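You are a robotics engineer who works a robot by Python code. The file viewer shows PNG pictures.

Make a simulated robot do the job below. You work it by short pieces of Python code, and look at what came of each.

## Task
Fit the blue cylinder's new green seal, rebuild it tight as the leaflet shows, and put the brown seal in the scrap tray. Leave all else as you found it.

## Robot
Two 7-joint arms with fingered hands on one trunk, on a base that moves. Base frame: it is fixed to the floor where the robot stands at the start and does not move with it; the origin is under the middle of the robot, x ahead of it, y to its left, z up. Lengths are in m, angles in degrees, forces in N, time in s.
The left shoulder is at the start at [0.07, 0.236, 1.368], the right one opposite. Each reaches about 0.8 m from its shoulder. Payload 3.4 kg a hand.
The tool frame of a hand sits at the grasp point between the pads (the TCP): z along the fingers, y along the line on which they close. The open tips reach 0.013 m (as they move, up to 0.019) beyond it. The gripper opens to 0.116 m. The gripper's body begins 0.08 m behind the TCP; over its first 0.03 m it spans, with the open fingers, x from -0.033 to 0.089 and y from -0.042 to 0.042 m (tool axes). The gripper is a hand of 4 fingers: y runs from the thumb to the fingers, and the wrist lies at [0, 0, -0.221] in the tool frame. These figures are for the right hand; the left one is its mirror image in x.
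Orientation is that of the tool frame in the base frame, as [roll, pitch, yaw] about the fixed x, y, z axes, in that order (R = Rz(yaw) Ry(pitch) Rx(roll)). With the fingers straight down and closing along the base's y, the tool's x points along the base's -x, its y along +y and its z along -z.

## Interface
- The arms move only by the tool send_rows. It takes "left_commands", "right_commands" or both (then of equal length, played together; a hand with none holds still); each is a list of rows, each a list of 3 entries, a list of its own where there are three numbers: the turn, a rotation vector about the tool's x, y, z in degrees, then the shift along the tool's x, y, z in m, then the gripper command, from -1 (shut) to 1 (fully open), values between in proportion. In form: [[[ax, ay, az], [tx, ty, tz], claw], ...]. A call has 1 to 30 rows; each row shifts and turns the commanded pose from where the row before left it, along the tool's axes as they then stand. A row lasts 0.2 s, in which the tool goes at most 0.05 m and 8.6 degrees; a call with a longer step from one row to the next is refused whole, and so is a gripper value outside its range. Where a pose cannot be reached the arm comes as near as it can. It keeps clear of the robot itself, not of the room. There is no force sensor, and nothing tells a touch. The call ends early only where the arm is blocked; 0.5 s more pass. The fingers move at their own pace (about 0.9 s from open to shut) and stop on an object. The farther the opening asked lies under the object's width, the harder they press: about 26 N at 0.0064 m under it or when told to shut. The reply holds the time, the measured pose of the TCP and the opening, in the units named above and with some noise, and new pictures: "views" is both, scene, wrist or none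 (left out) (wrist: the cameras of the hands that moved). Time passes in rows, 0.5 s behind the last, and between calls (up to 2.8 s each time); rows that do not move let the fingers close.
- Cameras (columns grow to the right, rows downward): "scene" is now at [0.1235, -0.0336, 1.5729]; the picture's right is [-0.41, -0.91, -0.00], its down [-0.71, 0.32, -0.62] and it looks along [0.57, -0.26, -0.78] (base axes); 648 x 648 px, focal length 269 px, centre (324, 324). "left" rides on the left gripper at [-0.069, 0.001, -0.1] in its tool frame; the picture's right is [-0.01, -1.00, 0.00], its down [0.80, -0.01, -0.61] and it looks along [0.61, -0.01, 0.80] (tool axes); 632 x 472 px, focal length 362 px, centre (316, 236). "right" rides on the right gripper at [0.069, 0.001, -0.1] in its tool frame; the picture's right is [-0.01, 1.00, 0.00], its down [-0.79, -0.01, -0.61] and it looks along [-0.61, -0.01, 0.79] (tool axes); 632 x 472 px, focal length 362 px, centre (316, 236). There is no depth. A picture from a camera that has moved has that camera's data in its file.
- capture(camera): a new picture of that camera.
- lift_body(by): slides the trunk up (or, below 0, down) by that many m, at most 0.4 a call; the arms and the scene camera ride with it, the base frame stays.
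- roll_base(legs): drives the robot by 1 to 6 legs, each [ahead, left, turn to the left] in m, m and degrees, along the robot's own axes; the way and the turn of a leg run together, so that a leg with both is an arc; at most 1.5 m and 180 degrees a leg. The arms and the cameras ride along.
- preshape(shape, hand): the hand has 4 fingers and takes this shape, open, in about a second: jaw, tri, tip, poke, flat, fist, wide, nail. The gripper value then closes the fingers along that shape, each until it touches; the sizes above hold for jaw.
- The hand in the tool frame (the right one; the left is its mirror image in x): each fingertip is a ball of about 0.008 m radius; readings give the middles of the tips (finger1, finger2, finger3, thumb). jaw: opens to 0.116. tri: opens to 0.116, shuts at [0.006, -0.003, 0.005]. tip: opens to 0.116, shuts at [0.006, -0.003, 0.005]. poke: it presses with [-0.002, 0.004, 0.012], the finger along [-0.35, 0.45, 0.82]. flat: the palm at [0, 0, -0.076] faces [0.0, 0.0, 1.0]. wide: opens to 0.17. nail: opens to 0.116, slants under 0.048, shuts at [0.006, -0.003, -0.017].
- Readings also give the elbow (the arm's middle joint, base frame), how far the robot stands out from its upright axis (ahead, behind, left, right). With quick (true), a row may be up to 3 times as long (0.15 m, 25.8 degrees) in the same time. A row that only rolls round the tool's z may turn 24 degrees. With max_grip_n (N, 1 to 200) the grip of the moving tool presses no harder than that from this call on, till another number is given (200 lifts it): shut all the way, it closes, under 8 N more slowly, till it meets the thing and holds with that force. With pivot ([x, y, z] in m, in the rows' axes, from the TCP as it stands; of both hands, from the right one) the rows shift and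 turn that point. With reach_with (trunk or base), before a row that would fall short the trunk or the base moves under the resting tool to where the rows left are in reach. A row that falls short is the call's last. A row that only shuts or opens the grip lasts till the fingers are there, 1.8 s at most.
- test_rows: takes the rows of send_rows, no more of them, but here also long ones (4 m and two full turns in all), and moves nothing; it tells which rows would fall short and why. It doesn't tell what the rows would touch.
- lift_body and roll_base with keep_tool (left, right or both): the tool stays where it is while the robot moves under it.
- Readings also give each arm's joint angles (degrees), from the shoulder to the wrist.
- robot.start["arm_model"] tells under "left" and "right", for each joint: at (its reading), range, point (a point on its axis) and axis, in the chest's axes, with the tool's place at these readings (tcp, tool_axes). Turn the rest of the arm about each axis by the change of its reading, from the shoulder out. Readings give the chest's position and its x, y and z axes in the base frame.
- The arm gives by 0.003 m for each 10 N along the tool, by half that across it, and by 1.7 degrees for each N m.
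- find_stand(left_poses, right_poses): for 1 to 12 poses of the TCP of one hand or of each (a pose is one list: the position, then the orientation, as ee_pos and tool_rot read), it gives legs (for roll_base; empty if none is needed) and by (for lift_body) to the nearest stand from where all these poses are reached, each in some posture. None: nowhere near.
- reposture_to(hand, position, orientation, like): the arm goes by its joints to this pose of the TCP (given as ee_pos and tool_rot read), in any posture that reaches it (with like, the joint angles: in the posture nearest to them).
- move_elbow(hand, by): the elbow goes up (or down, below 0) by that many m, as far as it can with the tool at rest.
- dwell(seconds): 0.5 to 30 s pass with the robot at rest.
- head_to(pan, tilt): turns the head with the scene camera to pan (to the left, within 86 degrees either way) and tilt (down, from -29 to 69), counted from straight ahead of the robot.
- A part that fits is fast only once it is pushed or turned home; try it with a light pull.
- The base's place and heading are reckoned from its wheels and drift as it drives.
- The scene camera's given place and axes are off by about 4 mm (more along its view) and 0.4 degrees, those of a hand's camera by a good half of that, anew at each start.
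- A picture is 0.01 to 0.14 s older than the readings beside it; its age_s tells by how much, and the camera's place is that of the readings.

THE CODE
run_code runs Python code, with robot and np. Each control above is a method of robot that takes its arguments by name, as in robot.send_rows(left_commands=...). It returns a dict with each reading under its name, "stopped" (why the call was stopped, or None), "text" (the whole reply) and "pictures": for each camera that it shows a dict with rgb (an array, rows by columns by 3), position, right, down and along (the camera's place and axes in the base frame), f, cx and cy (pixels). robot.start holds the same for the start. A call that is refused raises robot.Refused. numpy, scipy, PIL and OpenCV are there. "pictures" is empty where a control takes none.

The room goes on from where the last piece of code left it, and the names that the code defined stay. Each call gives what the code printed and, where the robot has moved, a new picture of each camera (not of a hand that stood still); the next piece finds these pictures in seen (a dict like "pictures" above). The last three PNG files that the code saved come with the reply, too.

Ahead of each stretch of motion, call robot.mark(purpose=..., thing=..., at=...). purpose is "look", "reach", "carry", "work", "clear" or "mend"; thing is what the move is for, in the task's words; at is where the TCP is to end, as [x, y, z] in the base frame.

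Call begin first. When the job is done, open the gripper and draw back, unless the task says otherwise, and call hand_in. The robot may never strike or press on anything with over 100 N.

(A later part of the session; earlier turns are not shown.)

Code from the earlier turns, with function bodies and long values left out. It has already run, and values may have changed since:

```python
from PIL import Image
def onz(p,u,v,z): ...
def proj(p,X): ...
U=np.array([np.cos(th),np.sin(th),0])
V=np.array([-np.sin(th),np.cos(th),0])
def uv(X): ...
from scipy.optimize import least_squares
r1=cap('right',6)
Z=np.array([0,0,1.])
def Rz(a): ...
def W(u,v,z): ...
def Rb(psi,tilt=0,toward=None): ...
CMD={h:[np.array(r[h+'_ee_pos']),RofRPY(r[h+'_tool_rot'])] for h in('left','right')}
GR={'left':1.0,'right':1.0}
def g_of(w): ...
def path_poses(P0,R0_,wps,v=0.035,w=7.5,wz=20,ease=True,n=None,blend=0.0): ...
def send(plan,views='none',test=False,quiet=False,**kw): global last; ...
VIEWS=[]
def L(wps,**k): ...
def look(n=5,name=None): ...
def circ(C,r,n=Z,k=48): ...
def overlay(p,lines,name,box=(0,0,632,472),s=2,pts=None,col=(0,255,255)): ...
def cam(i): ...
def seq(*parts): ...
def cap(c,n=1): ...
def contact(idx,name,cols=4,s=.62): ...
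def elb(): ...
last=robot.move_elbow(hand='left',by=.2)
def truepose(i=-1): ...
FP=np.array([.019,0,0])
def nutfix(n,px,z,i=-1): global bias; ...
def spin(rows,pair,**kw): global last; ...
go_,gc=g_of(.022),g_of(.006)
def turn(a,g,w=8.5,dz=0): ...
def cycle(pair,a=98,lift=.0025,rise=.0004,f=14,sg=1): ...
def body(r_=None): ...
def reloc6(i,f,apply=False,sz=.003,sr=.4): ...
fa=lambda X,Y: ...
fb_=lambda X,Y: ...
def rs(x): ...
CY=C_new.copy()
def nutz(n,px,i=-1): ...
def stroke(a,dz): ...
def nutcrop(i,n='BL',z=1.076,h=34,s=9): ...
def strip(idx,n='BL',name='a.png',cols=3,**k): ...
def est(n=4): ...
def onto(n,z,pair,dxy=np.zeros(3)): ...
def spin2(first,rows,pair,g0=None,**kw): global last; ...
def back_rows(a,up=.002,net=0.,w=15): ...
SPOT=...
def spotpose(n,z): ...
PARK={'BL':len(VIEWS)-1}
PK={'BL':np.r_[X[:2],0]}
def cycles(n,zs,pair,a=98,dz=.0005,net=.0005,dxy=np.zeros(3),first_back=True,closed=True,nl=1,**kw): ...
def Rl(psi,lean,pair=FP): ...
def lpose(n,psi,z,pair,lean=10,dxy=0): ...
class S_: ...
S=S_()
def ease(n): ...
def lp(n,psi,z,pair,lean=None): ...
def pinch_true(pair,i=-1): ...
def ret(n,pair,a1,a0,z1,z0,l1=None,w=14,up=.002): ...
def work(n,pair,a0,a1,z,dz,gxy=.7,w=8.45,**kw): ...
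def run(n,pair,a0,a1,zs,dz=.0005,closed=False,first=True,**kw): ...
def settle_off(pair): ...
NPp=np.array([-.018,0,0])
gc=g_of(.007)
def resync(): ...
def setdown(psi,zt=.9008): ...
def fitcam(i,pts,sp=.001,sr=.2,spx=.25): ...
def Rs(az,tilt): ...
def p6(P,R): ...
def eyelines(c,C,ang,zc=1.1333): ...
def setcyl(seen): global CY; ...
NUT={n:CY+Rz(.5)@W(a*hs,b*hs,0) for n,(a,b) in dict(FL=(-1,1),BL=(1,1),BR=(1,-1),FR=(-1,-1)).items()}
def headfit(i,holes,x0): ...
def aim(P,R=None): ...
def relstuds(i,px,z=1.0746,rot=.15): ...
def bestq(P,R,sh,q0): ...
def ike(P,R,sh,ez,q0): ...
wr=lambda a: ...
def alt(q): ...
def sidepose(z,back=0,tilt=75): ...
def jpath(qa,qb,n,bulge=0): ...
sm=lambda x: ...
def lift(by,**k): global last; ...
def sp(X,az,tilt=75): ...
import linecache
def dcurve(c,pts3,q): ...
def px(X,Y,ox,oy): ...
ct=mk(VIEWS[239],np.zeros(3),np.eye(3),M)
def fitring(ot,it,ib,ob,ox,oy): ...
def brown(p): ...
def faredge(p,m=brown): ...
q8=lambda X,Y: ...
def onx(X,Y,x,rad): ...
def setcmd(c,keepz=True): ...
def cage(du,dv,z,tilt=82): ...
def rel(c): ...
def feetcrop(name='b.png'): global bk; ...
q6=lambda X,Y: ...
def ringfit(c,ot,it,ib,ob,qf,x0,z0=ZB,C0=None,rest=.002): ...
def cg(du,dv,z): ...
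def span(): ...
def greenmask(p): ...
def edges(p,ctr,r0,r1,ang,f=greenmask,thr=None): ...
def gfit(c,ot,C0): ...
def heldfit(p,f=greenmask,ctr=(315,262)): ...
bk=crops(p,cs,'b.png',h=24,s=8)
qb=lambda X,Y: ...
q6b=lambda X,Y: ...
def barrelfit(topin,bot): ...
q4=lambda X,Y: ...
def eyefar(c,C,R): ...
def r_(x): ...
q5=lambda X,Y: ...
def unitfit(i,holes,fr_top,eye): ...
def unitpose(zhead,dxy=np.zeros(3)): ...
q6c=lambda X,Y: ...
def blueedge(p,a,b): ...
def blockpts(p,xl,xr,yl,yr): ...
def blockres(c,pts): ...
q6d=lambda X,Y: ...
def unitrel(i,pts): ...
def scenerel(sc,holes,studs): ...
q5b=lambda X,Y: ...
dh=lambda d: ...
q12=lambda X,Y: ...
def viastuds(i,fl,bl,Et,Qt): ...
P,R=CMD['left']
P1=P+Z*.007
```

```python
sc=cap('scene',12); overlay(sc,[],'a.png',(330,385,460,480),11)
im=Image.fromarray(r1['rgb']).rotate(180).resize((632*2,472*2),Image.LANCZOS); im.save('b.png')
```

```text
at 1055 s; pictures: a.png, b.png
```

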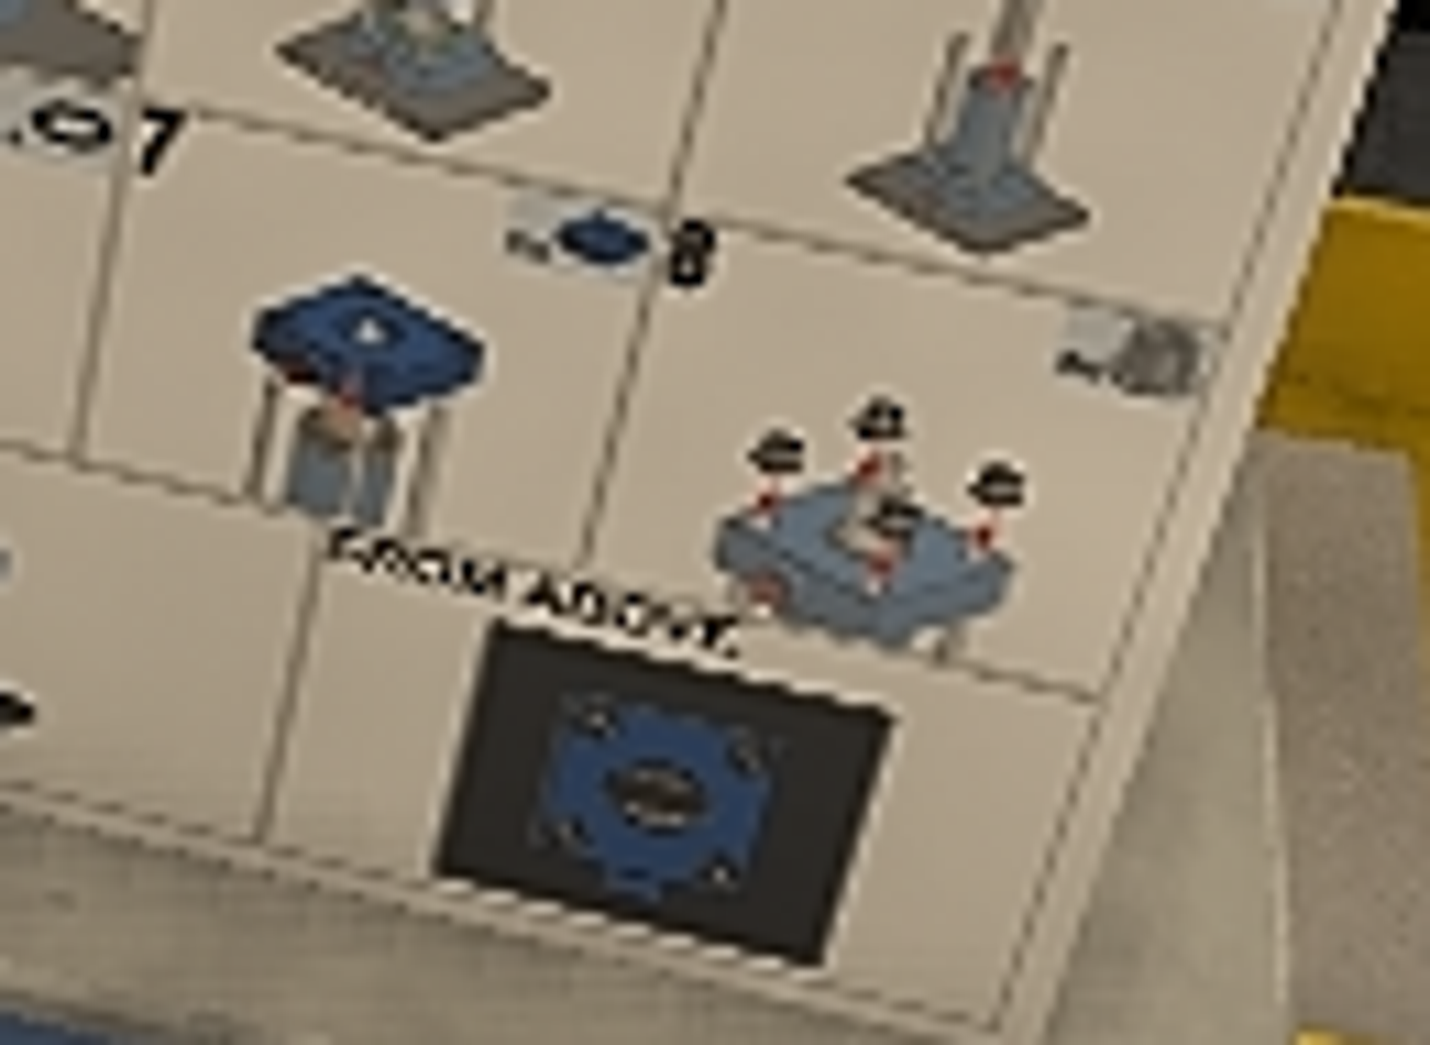

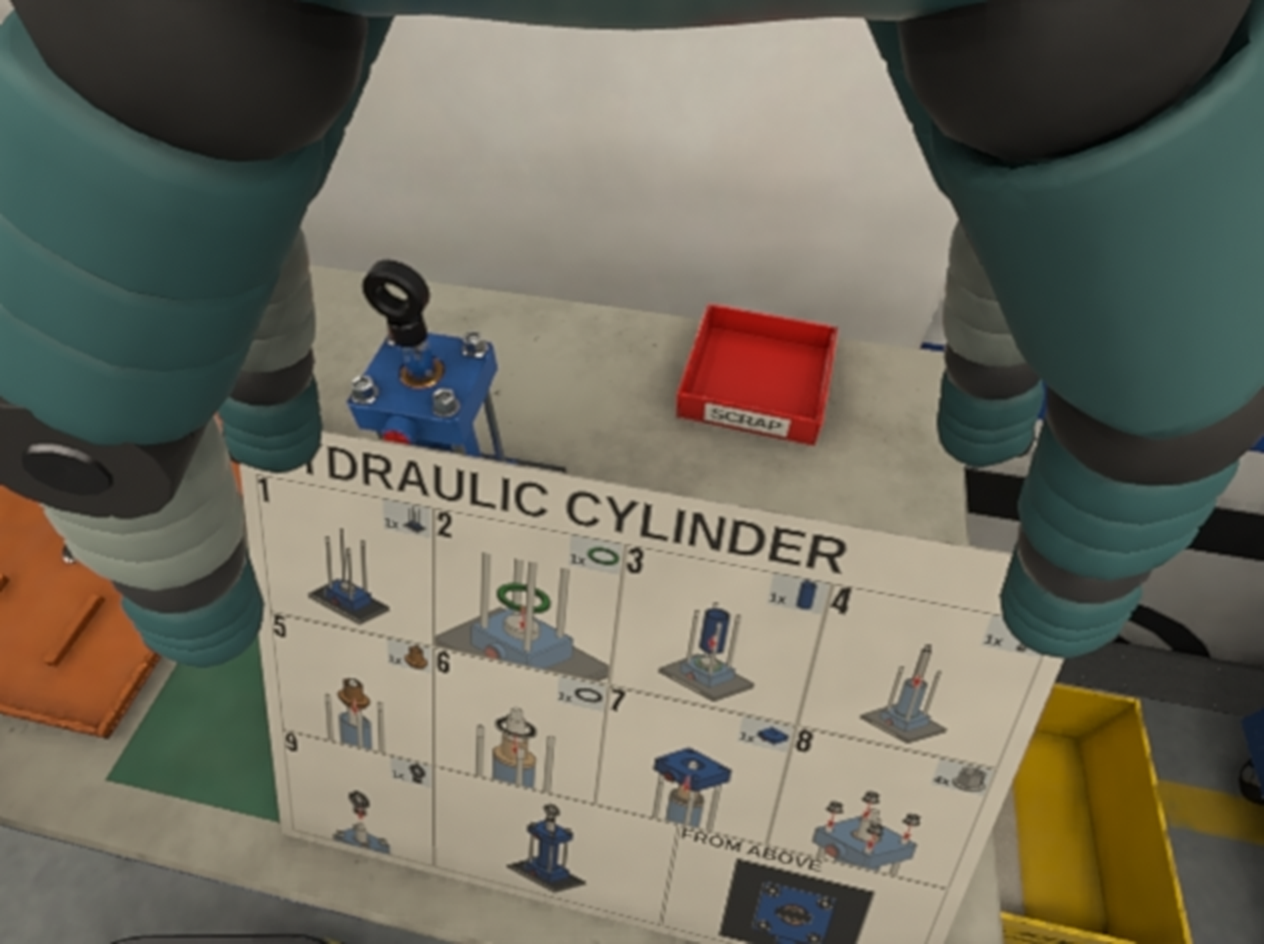

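```python
VIEWS[289]['load']=20; c=cam(289)
setcyl({n:onz(c,226+X/5,20+Y/5,1.0746) for n,(X,Y) in dict(FL=(222,176),BL=(779,242),FR=(202,696),BR=(672,745)).items()})
resync(); P,R=CMD['left']
def pickpose(n,z): X,ps,pair=SPOT[n]; R=Rb(ps); return (PK[n]+Z*z-R@pair,R)
T1=pickpose('FR',.914)
robot.mark(purpose='reach',thing='flange nut',at=[float(x) for x in pickpose('FR',.9008)[0]])
way=path_poses(P,R,[(W(.665,-.36,1.17),Rb(93)),(T1[0]+Z*.07,T1[1]),T1],v=.04,blend=.8)
send(seq((way,list(np.interp(np.arange(len(way)),[1,5],[g_of(.036),go_])))),max_grip_n=14); p=look(3)
def nutmark(X,z=.8985,name='a.png',h=30,s=10,r=.0075):
    global bk
    i=len(VIEWS)-1; VIEWS[i]['load']=20; c=cam(i); q=proj(c,X*[1,1,0]+Z*z); x0,y0=int(q[0])-h,int(q[1])-h
    Image.fromarray(np.hstack([overlay(VIEWS[i],ls,None,(x0,y0,x0+2*h,y0+2*h),s) for ls in([],[proj(c,circ(X*[1,1,0]+Z*z,r))])])).save(name)
    bk=lambda X_,Y_,z_=z: onz(c,x0+X_/s,y0+Y_/s,z_)*[1,1,0]
nutmark(PK['FR'])
```

```text
shift [0.4 1.5 0. ] rot 0.47 CY [ 0.672  -0.4546  0.    ] yaw 1.18 res [[0.4, -0.3], [-0.2, 0.0], [0.1, 0.1], [-0.3, 0.2]]
resync [-2.4  1.7  1.9] [-0.18 -0.01  0.21]
left uvz [ 0.6431 -0.1697  0.9145] err mm [ 2.9 -1.6  0.5] rot err [-0.29  0.09 -0.07] w 0.021 q [65.9, 68.8, -105.9, 54.9, -72.9, 54.0, -10.8] chest z 1.3663 
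view 290
at 1059 s; pictures: scene, left, a.png
```

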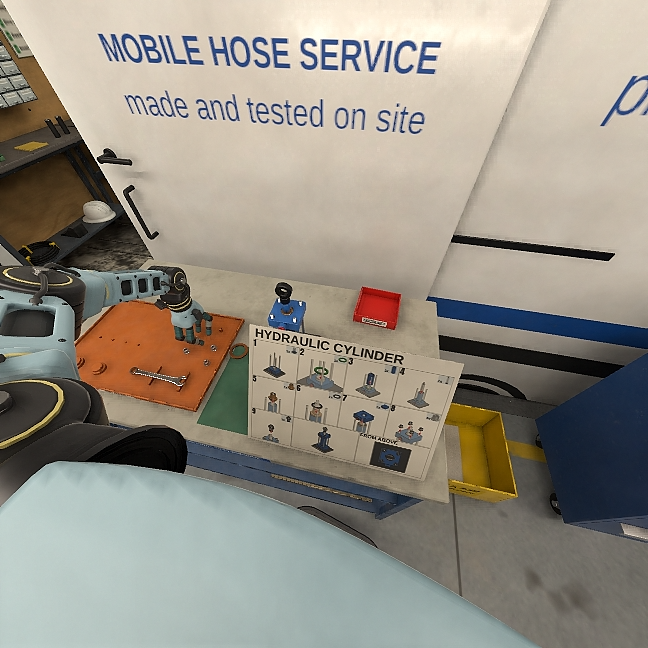

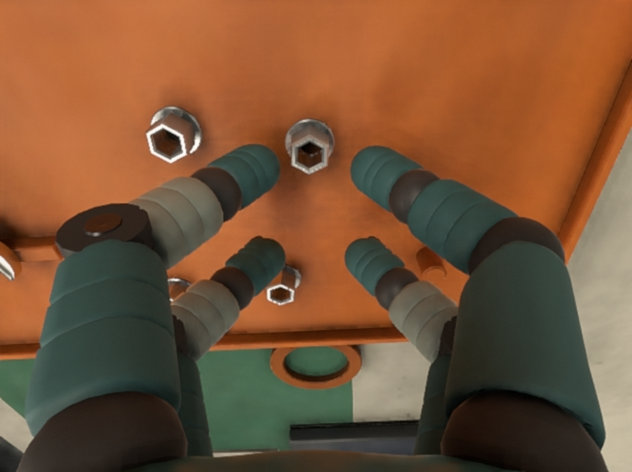

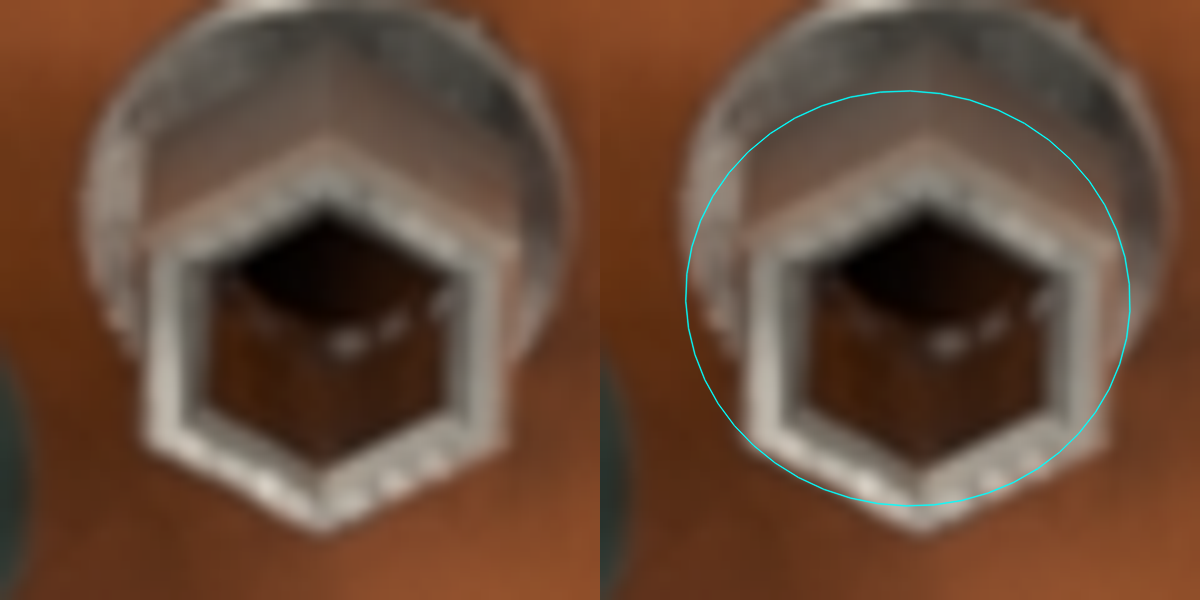

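```python
X=bk(327,340); print(uv(X),uv(PK['FR'])); BROWN=onz(cam(290),316.5,365,.8865)*[1,1,0]; print('brown',uv(BROWN))
def pick(n,X):
    _,ps,pair=SPOT[n]; P,R=CMD['left']; Pt,Rt=truepose(); Pg=P+(X+Z*.9004-Rt@pair-Pt)
    robot.mark(purpose='work',thing='flange nut',at=[float(x) for x in Pg])
    send(seq((path_poses(P,R,[(Pg+Z*.005,R),(Pg,R)],n=3),go_),([(Pg,R)],gc),([(Pg+Z*z,R) for z in(.003,.010,.022)],gc)),max_grip_n=14); look(3); print(last['left_fingertips'])
    q=proj(ct,pair+[0,0,.002]); overlay(VIEWS[-1],[proj(ct,circ(pair+[0,0,.002],.0075))],'a.png',(q[0]-40,q[1]-50,q[0]+40,q[1]+30),10); print(int(q[0]-40),int(q[1]-50))
pick('FR',X)
S.eye=2.5
def fingers(w):
    y=w/2+.008; t=(y-.019)/(.0287-.019)
    ch=np.array([[y,.005],[.028+.0083*t,-.0125-.001*t],[.043+.005*t,-.042-.002*t],[.027,-.079]]); rad=[.0078,.0085,.011,.0105]; out=[]
    for sx in(-.019,.019):
        for sy in(-1,1):
            for k in range(3):
                for s_ in np.linspace(0,1,6): q=ch[k]*(1-s_)+ch[k+1]*s_; out.append((sx,sy*q[0],q[1],rad[k]*(1-s_)+rad[k+1]*s_))
    for x in np.linspace(-.025,.025,6):
        for y in np.linspace(-.034,.034,7):
            for z in(-.085,-.1,-.115): out.append((x,y,z,.008))
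    for z in(-.1,-.11): out+= [(-.069,0,z,.02),(-.045,0,z,.008)]
    return np.array(out)
def eyeclear(P,R,w=.022):
    f=fingers(w); X=f[:,:3]@R.T+P-CY; n_=Rz(S.eye)@U; a=X@n_; Y=X-Z*1.1333-np.outer(a,n_); r=np.linalg.norm(Y,axis=1)
    d1=np.hypot(np.maximum(abs(a)-.006,0),np.maximum(r-.0178,0))-.002
    rr=np.hypot(X[:,0],X[:,1]); d2=np.hypot(np.maximum(rr-.012,0),np.maximum(np.maximum(1.096-X[:,2],X[:,2]-1.116),0))
    d3=np.hypot(np.maximum(rr-.008,0),np.maximum(X[:,2]-1.1,0))
    return round(float((np.minimum(np.minimum(d1,d2),d3)-f[:,3]).min()*1000),1)
for n,pair,pss in(('FR',NPp,(-23,-10,10,40,70,85,97)),('FL',NPp,(-97,-80,-40,0,10,23)),('BR',FP,(-102,-85,-45,0,10,20)),('BL',FP,(-20,-10,10,45,85,100))):
    for ln in(0,9): print(n,ln,[(ps,eyeclear(*lpose(n,ps,1.081,pair,ln)),eyeclear(*lpose(n,ps,1.096,pair,ln),.013)) for ps in pss])
```

```text
[ 0.6423 -0.1514  0.    ] [ 0.6417 -0.1501  0.    ]
brown [ 0.6334 -0.2944  0.    ]
left uvz [ 0.641  -0.1688  0.9221] err mm [ 2.6 -0.2 -0.5] rot err [-0.19  0.06 -0.07] w 0.0098 q [66.9, 70.5, -105.6, 57.4, -74.5, 54.6, -9.5] chest z 1.3663 
view 291
[[-0.0188, 0.0116, 0.0049], [0.0187, 0.0064, 0.0015], [0.0197, -0.0049, 0.0013], [-0.0174, -0.0109, 0.0043]]
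274 122
FR 0 [(-23, -8.8, -7.8), (-10, 0.0, 0.9), (10, 11.8, 11.3), (40, 8.4, 21.7), (70, 11.1, 11.4), (85, 1.8, 2.1), (97, -5.7, -5.6)]
FR 9 [(-23, -2.9, -1.2), (-10, 4.7, 5.3), (10, 14.7, 13.6), (40, 15.1, 21.6), (70, 16.2, 16.2), (85, 10.6, 8.2), (97, 2.9, 0.6)]
FL 0 [(-97, -7.3, -7.1), (-80, 3.3, 3.6), (-40, 8.3, 22.2), (0, 7.6, 7.6), (10, 1.5, 2.4), (23, -7.0, -5.9)]
FL 9 [(-97, 1.4, -1.0), (-80, 12.1, 9.5), (-40, 15.0, 22.2), (0, 11.0, 11.0), (10, 6.0, 6.4), (23, -1.4, -0.0)]
BR 0 [(-102, -9.4, -9.3), (-85, 1.2, 1.4), (-45, 19.8, 23.0), (0, 8.6, 8.6), (10, 2.5, 3.4), (20, -4.0, -2.9)]
BR 9 [(-102, -0.8, -3.1), (-85, 9.9, 7.6), (-45, 29.0, 23.8), (0, 12.0, 12.0), (10, 7.0, 7.4), (20, 1.4, 2.3)]
BL 0 [(-20, -5.8, -4.9), (-10, 1.0, 1.9), (10, 12.8, 12.3), (45, 19.9, 23.6), (85, 2.8, 3.0), (100, -6.6, -6.6)]
BL 9 [(-20, -0.1, 1.1), (-10, 5.7, 6.2), (10, 15.7, 14.6), (45, 29.0, 23.8), (85, 11.6, 9.2), (100, 1.9, -0.3)]
at 1061 s; pictures: scene, left, a.png
```

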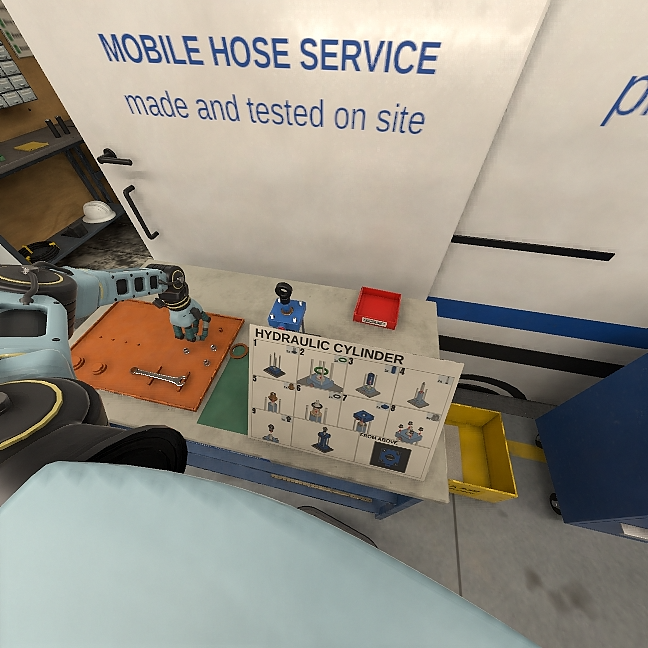

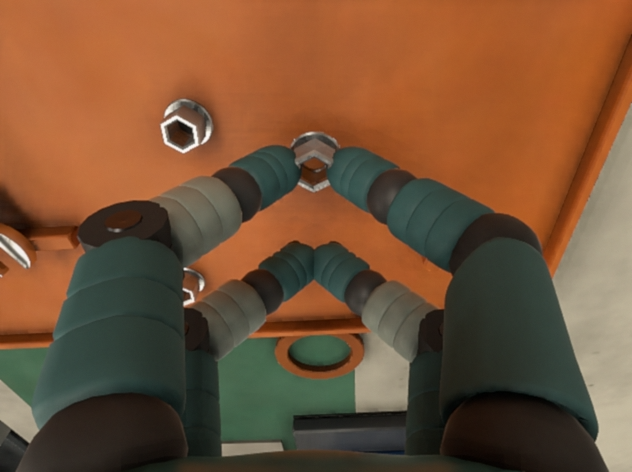

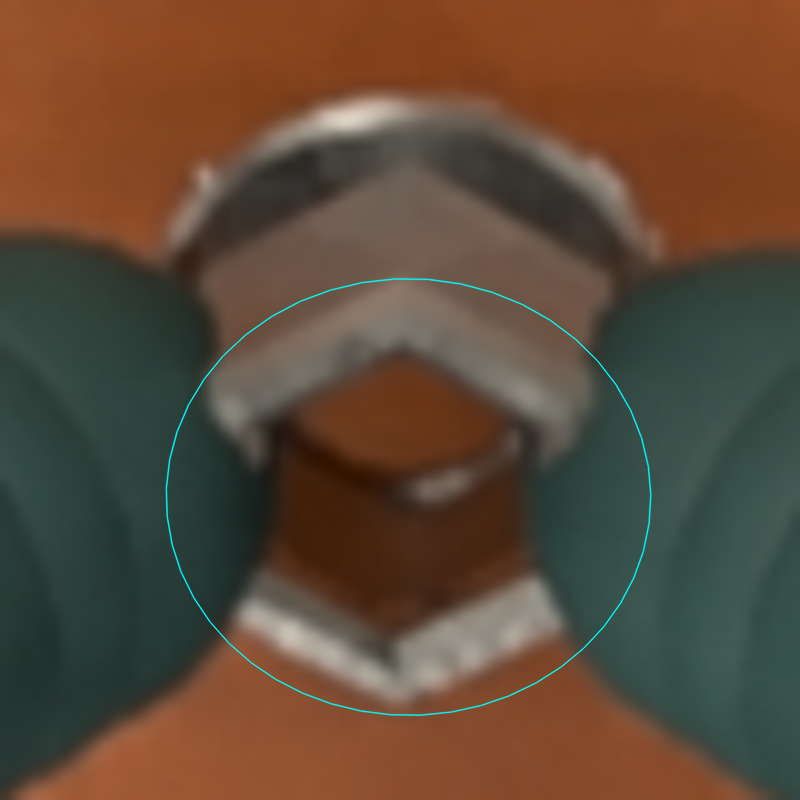

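```python
for n,pair,cs in(('FR',NPp,(37,39,41)),('FL',NPp,(-41,-39,-37)),('BR',FP,(-43,-41,-39)),('BL',FP,(39,41,43))):
    print(n,[(cc,[eyeclear(*lpose(n,cc+d,1.080,pair,11)) for d in(-60,60)]) for cc in cs])
P,R=CMD['left']; T1=lpose('FR',76,1.114,NPp,0)
robot.mark(purpose='carry',thing='flange nut',at=[float(x) for x in lpose('FR',76,1.084,NPp,0)[0]])
way=path_poses(P,R,[(P+Z*.05,R),(W(.625,-.35,1.185),Rb(80)),(T1[0]*[1,1,0]+Z*1.187-U*.006,T1[1]),T1],v=.04,blend=.6)
print([eyeclear(*q,.012) for q in way]); send(seq((way,gc))); p=look(3,'b.png'); elb(); nutmark(NUT['FR'],1.0746,r=.003)
```

```text
FR [(37, [-1.8, 4.8]), (39, [-0.6, 3.6]), (41, [0.6, 2.3])]
FL [(-41, [0.9, 1.9]), (-39, [2.1, 0.8]), (-37, [3.4, -0.4])]
BR [(-43, [0.6, 3.9]), (-41, [1.8, 2.8]), (-39, [3.1, 1.7])]
BL [(39, [0.3, 4.5]), (41, [1.5, 3.2]), (43, [2.6, 2.0])]
[241.7, 230.6, 206.4, 180.8, 156.2, 132.8, 109.9, 91.7, 76.2, 55.3, 34.3, 28.9, 25.7, 16.3, 6.1, 6.3]
left uvz [ 0.6413 -0.5041  1.1157] err mm [ 2.1 -2.4  1.7] rot err [-0.18  0.09 -0.07] w 0.01 q [90.8, 56.9, -95.9, 101.3, -90.6, 84.5, 42.8] chest z 1.3658 
view 292
elbow [ 0.447 -0.267  1.366] wrist [ 0.642 -0.503  1.337] forearm-leaflet 0.201
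at 1066 s; pictures: scene, left, b.png, a.png
```

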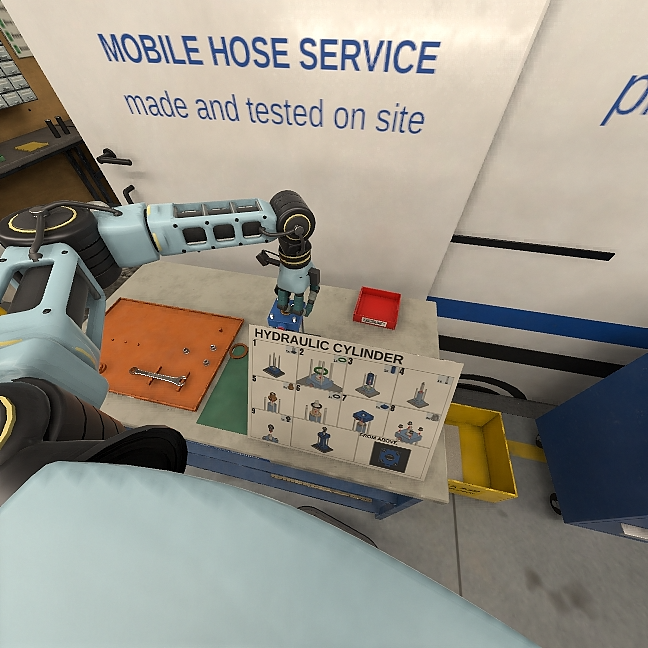

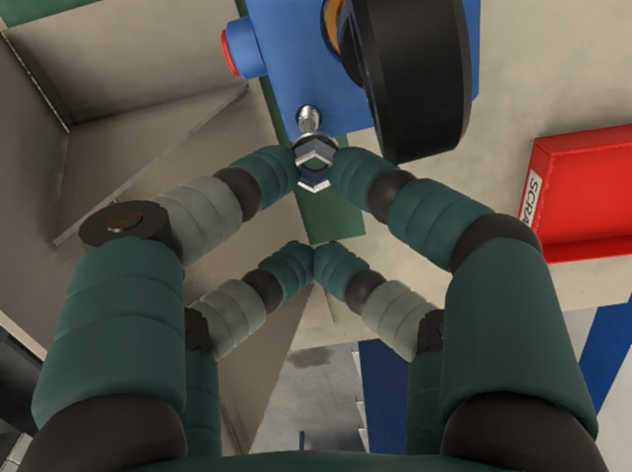

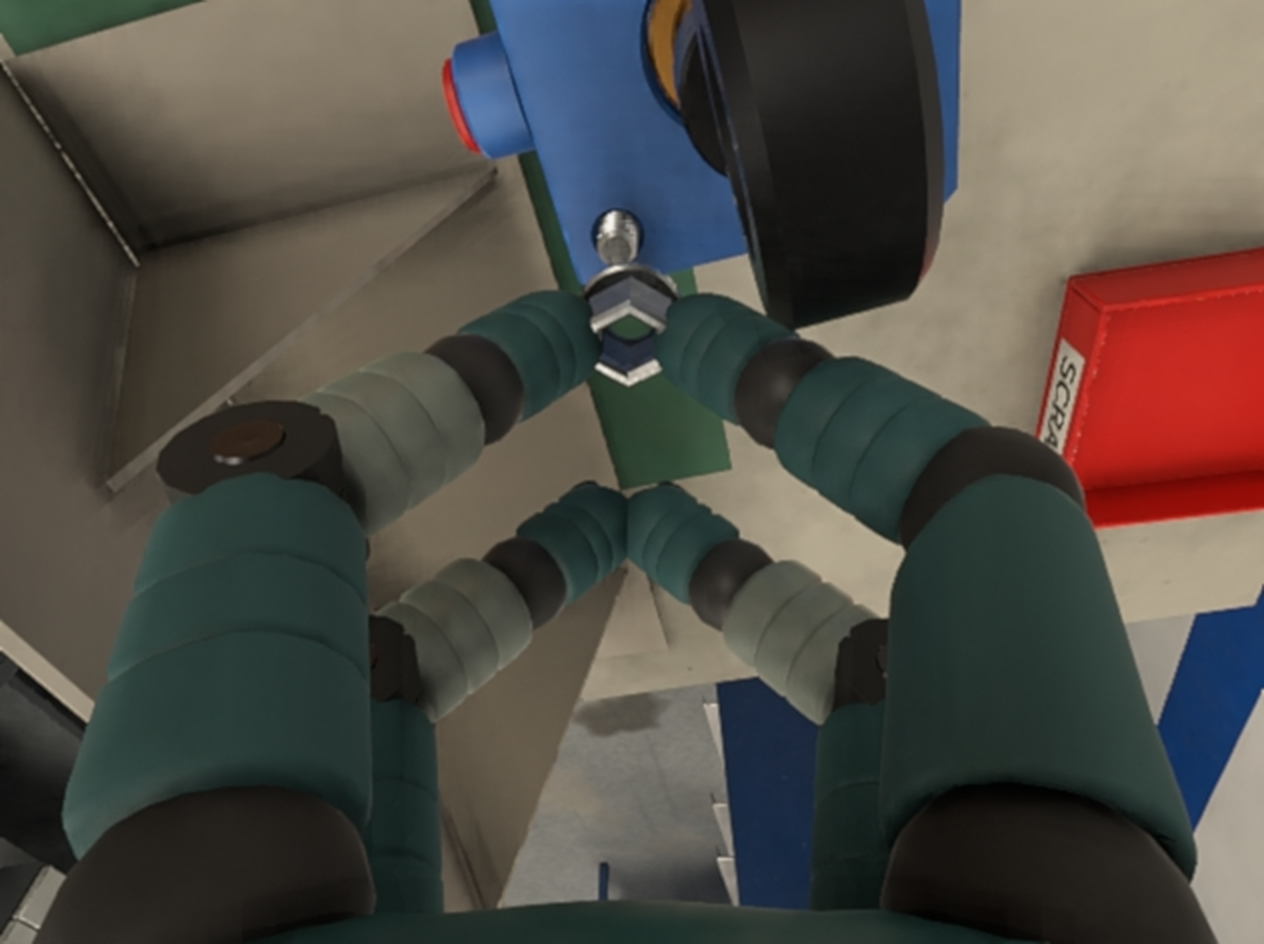

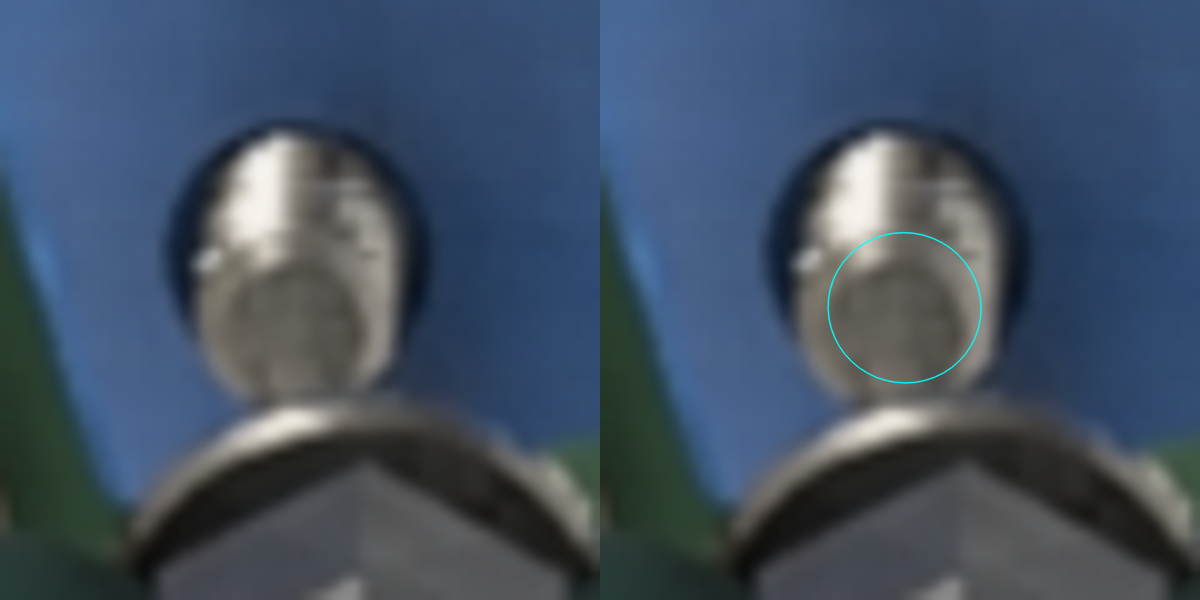

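```python
Xs=bk(296,337); print(uv(Xs),uv(NUT['FR']))
Image.fromarray(np.hstack([overlay(VIEWS[290],[],None,(275,110,345,200),10),overlay(VIEWS[292],[],None,(279,110,349,200),10)])).save('a.png')
```

```text
[ 0.643  -0.4852  0.    ] [ 0.6436 -0.4842  0.    ]
at 1066 s; pictures: a.png
```

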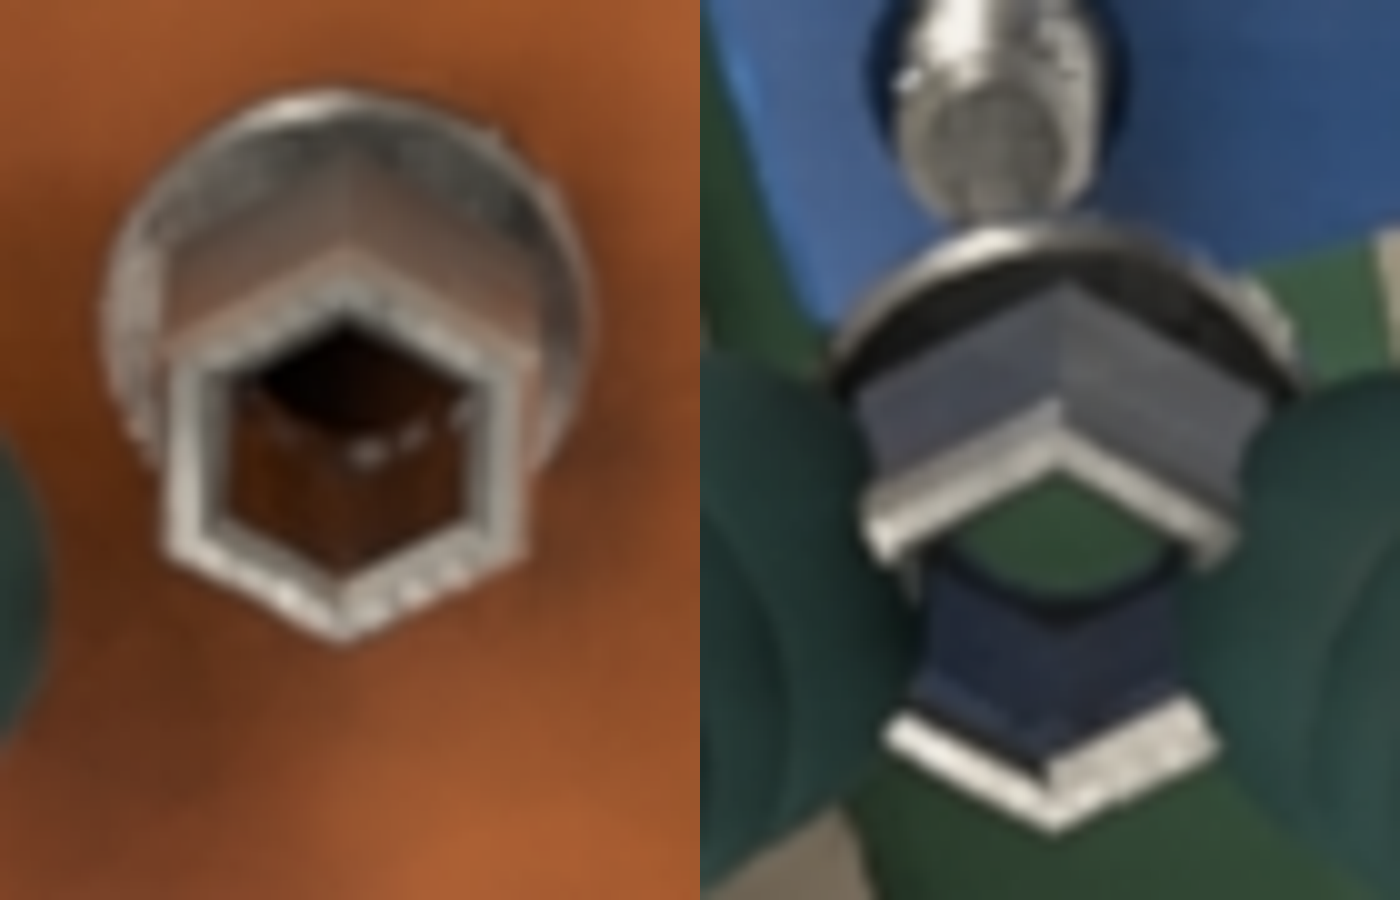

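```python
def nutres(c,T,a,ex,par,o):
    "T top centre, a axis (down), ex toward the far corner"
    rh,hh,rf,hf=par; ex=ex-a*(ex@a); ex/=np.linalg.norm(ex); out=[]
    for k,X in(('near',T-ex*rh),('far',T+ex*rh),('low',T-ex*rh+a*hh)):
        if k in o: out+=list(proj(c,X)-o[k])
    return out+[dcurve(c,circ(T+a*hf,rf,a,k=64),np.array(q)) for q in o['fl']]
qa=lambda X,Y:np.array([275+X/10,110+Y/10]); qb=lambda X,Y:np.array([279+(X-700)/10,110+Y/10])
c=cam(290); o=dict(near=qa(347,248),far=qa(343,648),low=qa(350,155),fl=[qa(345,88),qa(100,320),qa(597,320)])
s=least_squares(lambda x:nutres(c,np.r_[x[:2],.8985],-Z,c['R'][:,0],(x[2],x[3],x[4],.0118),o),np.r_[X[:2],.0075,.009,.009],x_scale=1e-3); NPAR=(s.x[2],s.x[3],s.x[4],.0118); print(np.round(NPAR,4),s.fun.round(1))
def heldnut(o,pair):
    def pose(x): a=np.array([x[3],x[4],1.]); return x[:3],a/np.linalg.norm(a)
    s=least_squares(lambda x:nutres(ct,*pose(x),np.array([1.,x[5],0]),NPAR,o)+[(x[2]-.0019)/.003,x[4]/.05],np.r_[pair+[0,0,.002],0,0,0],x_scale=[1e-3]*3+[.02]*3)
    T,a=pose(s.x); B=T+a*.0125; print('nut top',(T*1000).round(1),'tilt',np.degrees(s.x[3:5]).round(1),'bottom',(B*1000).round(1),s.fun.round(1)); return B,a
NB,NA=heldnut(dict(near=qb(1058,398),far=qb(1053,832),low=qb(1066,280),fl=[qb(1066,218),qb(835,360),qb(1300,365)]),NPp)
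c=cam(292); P,R=CMD['left']; d=Xs+Z*1.0776-(c['P']+c['R']@NB); print(uv(d)*1000)
L([(P+d*[1,1,.5],R),(P+d,R)],n=5); p=look(4,'b.png'); body(); nutmark(Xs,1.0746,r=.003,h=40,s=8)
```

```text
[0.0074 0.0087 0.0089 0.0118] [-0.3  0.5  0.2  0.5 -0.2 -0.  -1.   0.7  0.3]
nut top [-17.7   0.1   3. ] tilt [ 3.  -1.3] bottom [-17.   -0.2  15.5] [ 0.1 -0.4  0.1 -0.2 -0.   1.5 -0.3 -0.8 -0.6  0.4 -0.4]
[ -2.4367   1.8726 -22.2425]
left uvz [ 0.6381 -0.5011  1.0907] err mm [ 1.3 -1.3 -1.1] rot err [-0.18  0.09 -0.07] w 0.01 q [88.3, 57.2, -97.0, 101.5, -92.5, 81.8, 43.0] chest z 1.3658 
view 293
1067.2 err [ 1.3 -1.3 -1.1] chest [ 0.1176 -0.6515  1.3658] [-0.0331, -0.6636, -24.9] tilt [ 2.7 -1. ]
at 1067 s; pictures: scene, left, b.png, a.png
```

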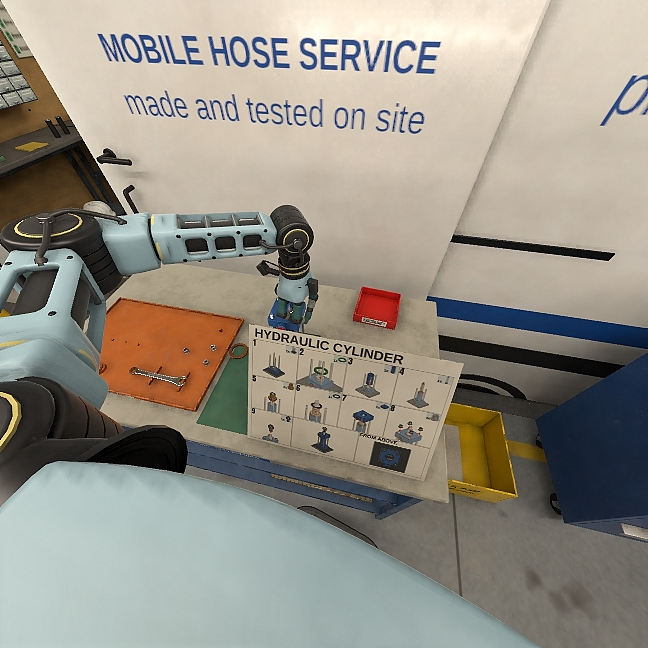

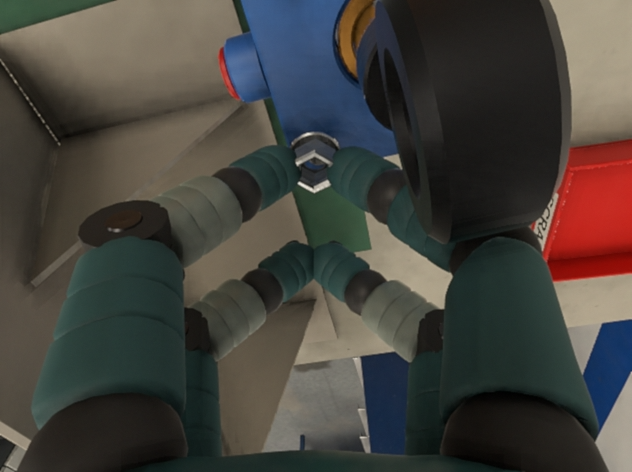

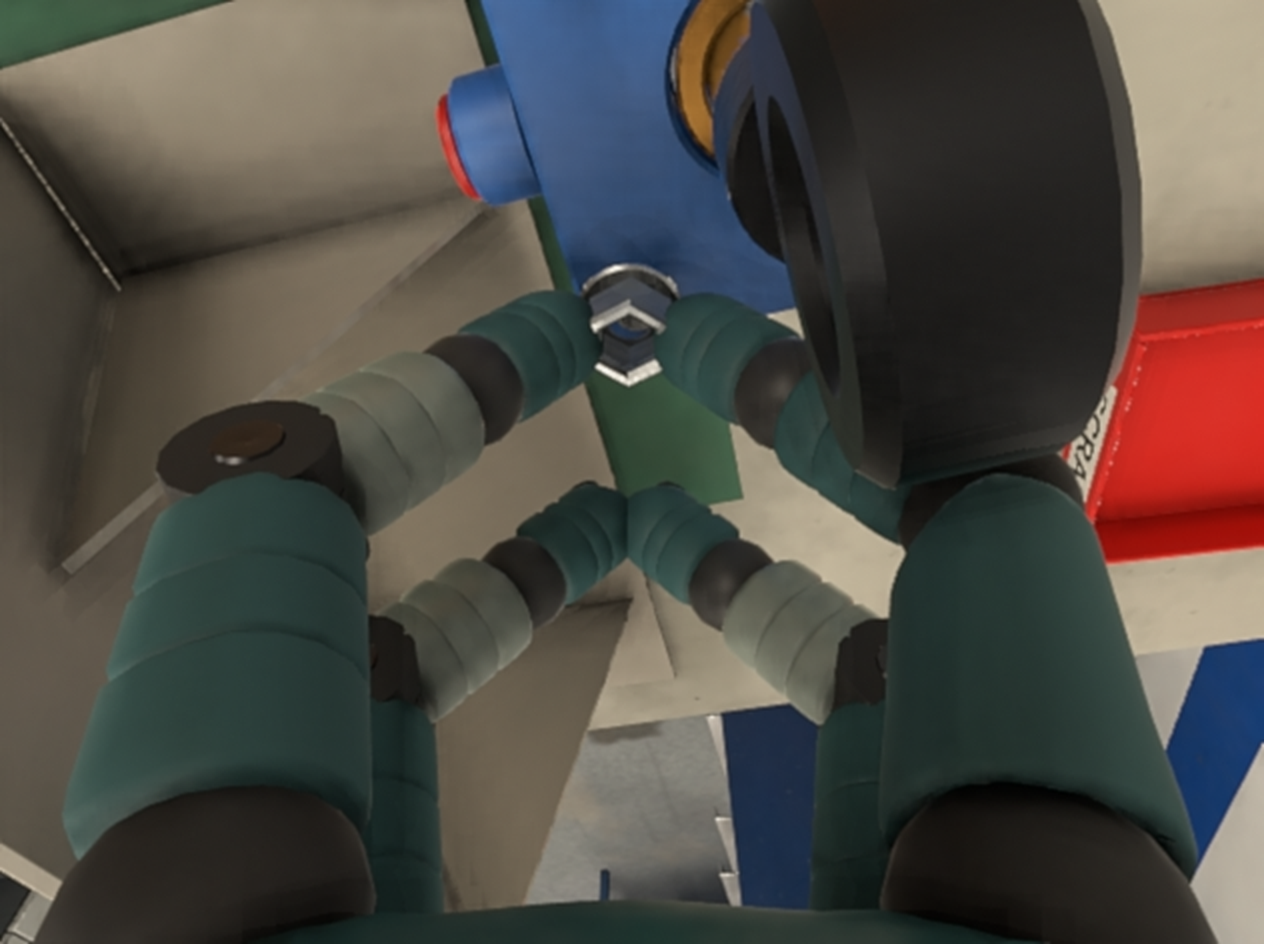

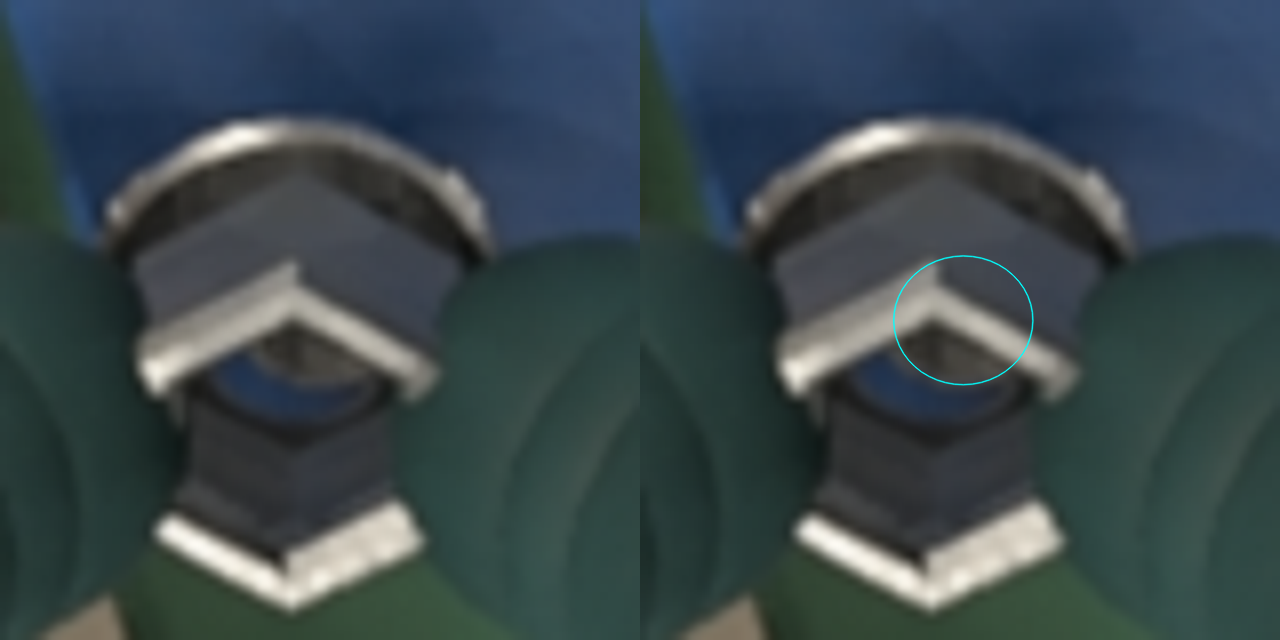

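```python
Xs=bk(327,321); c=cam(293); P,R=CMD['left']; d=Xs+Z*1.0690-(c['P']+c['R']@NB); print(uv(d)*1000)
send(seq(([(P+d*[1,1,0],R),(P+d*[1,1,.3],R),(P+d*[1,1,.65],R),(P+d,R)],gc)),quiet=True); body(); look(3); print(uv(truepose()[0]+truepose()[1]@NB))
NUT['FR']=(NUT['FR']+2*Xs)/3
Image.fromarray(np.hstack([overlay(VIEWS[k],[],None,(269,110,359,210),8) for k in(293,294)])).save('a.png')
```

```text
[ 0.9132 -0.9948 -6.8042]
1068.4 err [ 2.5 -1.6  0.6] chest [ 0.1176 -0.651   1.3664] [-0.0332, -0.6636, -24.9] tilt [ 2.3 -1. ]
view 294
[ 0.6435 -0.485   1.0689]
at 1068 s; pictures: scene, left, a.png
```

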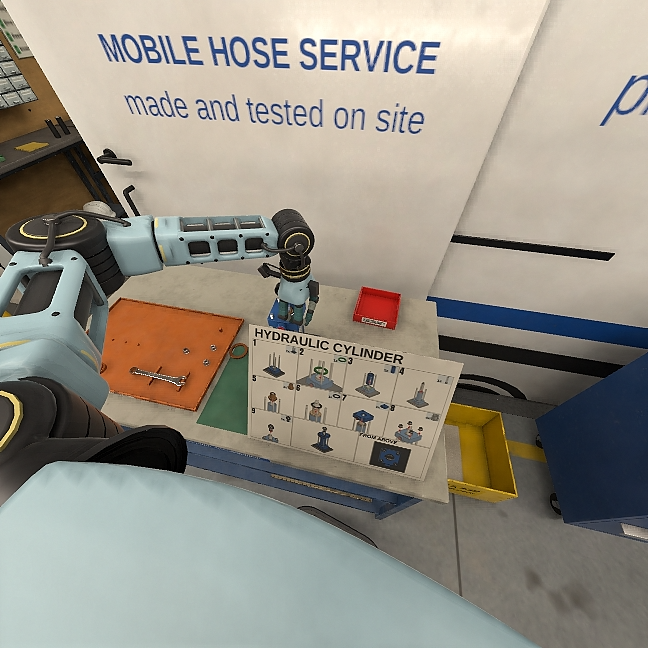

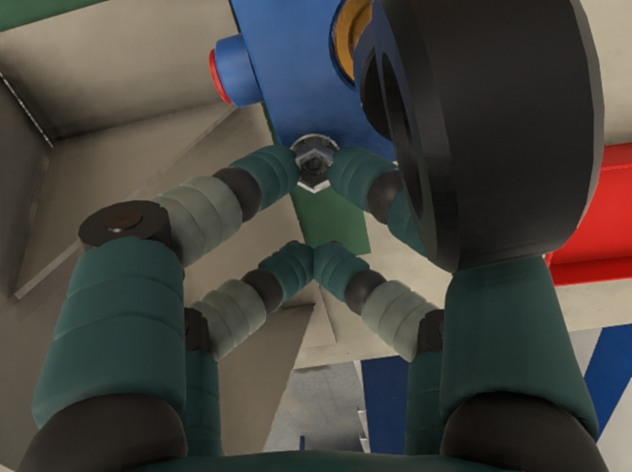

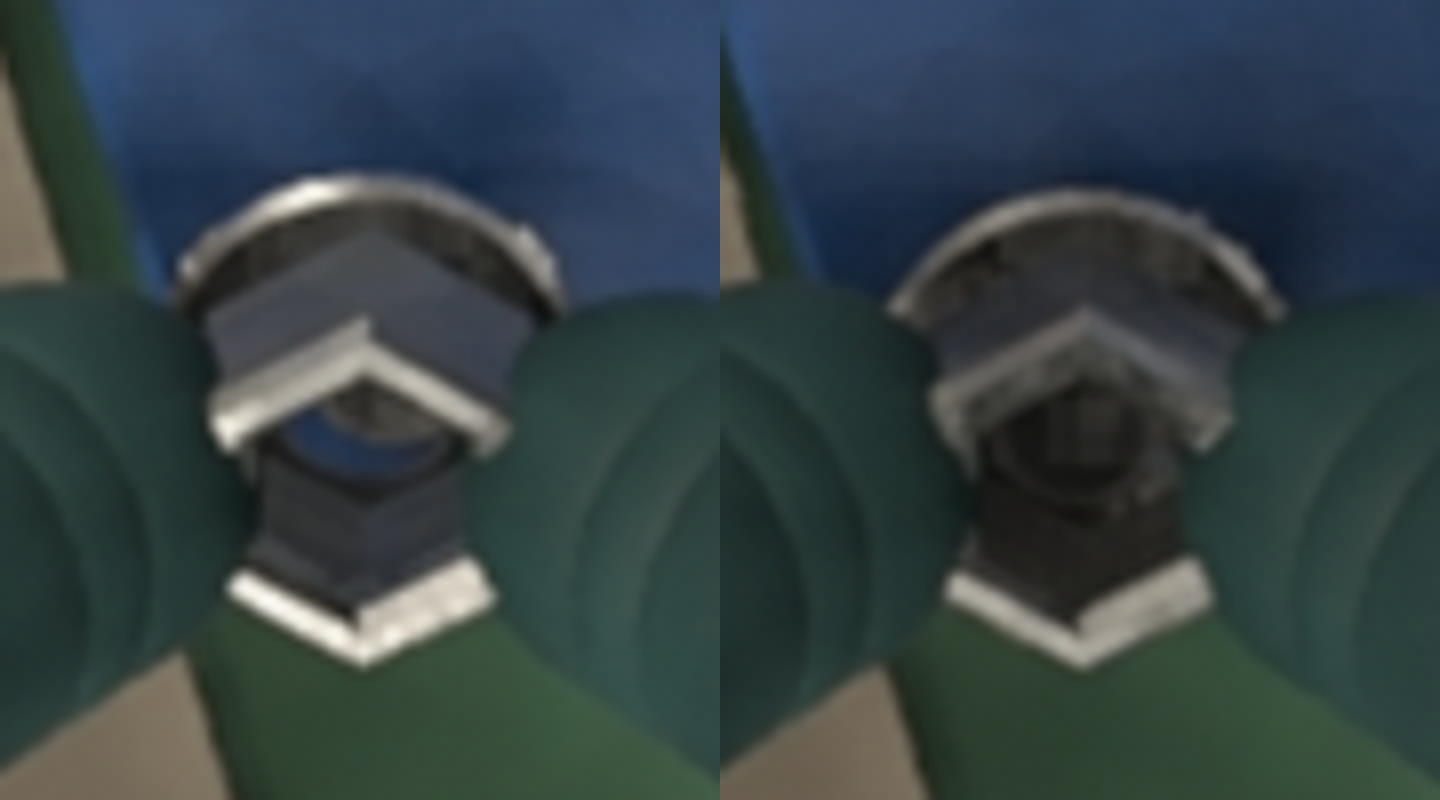

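```python
q8c=lambda X,Y:np.array([269+(X-720)/8,110+Y/8])
NB,NA=heldnut(dict(near=q8c(1087,305),far=q8c(1083,670),fl=[q8c(1085,187),q8c(890,310),q8c(1285,312)]),NPp)
c=cam(294); Xs2=onz(c,*q8c(1068,420),1.0746); print('stud in tool',(c['R'].T@(Xs2-c['P'])*1000).round(1),uv(Xs2),uv(c['P']))
Image.fromarray(np.hstack([overlay(VIEWS[k],[],None,(269,110,359,210),6) for k in(294,212,189)])).save('a.png')
```

```text
nut top [-18.4   0.1   1.7] tilt [ 8.  -0.2] bottom [-16.7   0.   14.1] [ 0.  -0.   0.   0.1 -0.3  0.2  0.3 -0.1 -0.1]
stud in tool [-17.2   0.8  10.5] [ 0.6417 -0.4842  1.0746] [ 0.6383 -0.5011  1.0852]
at 1068 s; pictures: a.png
```

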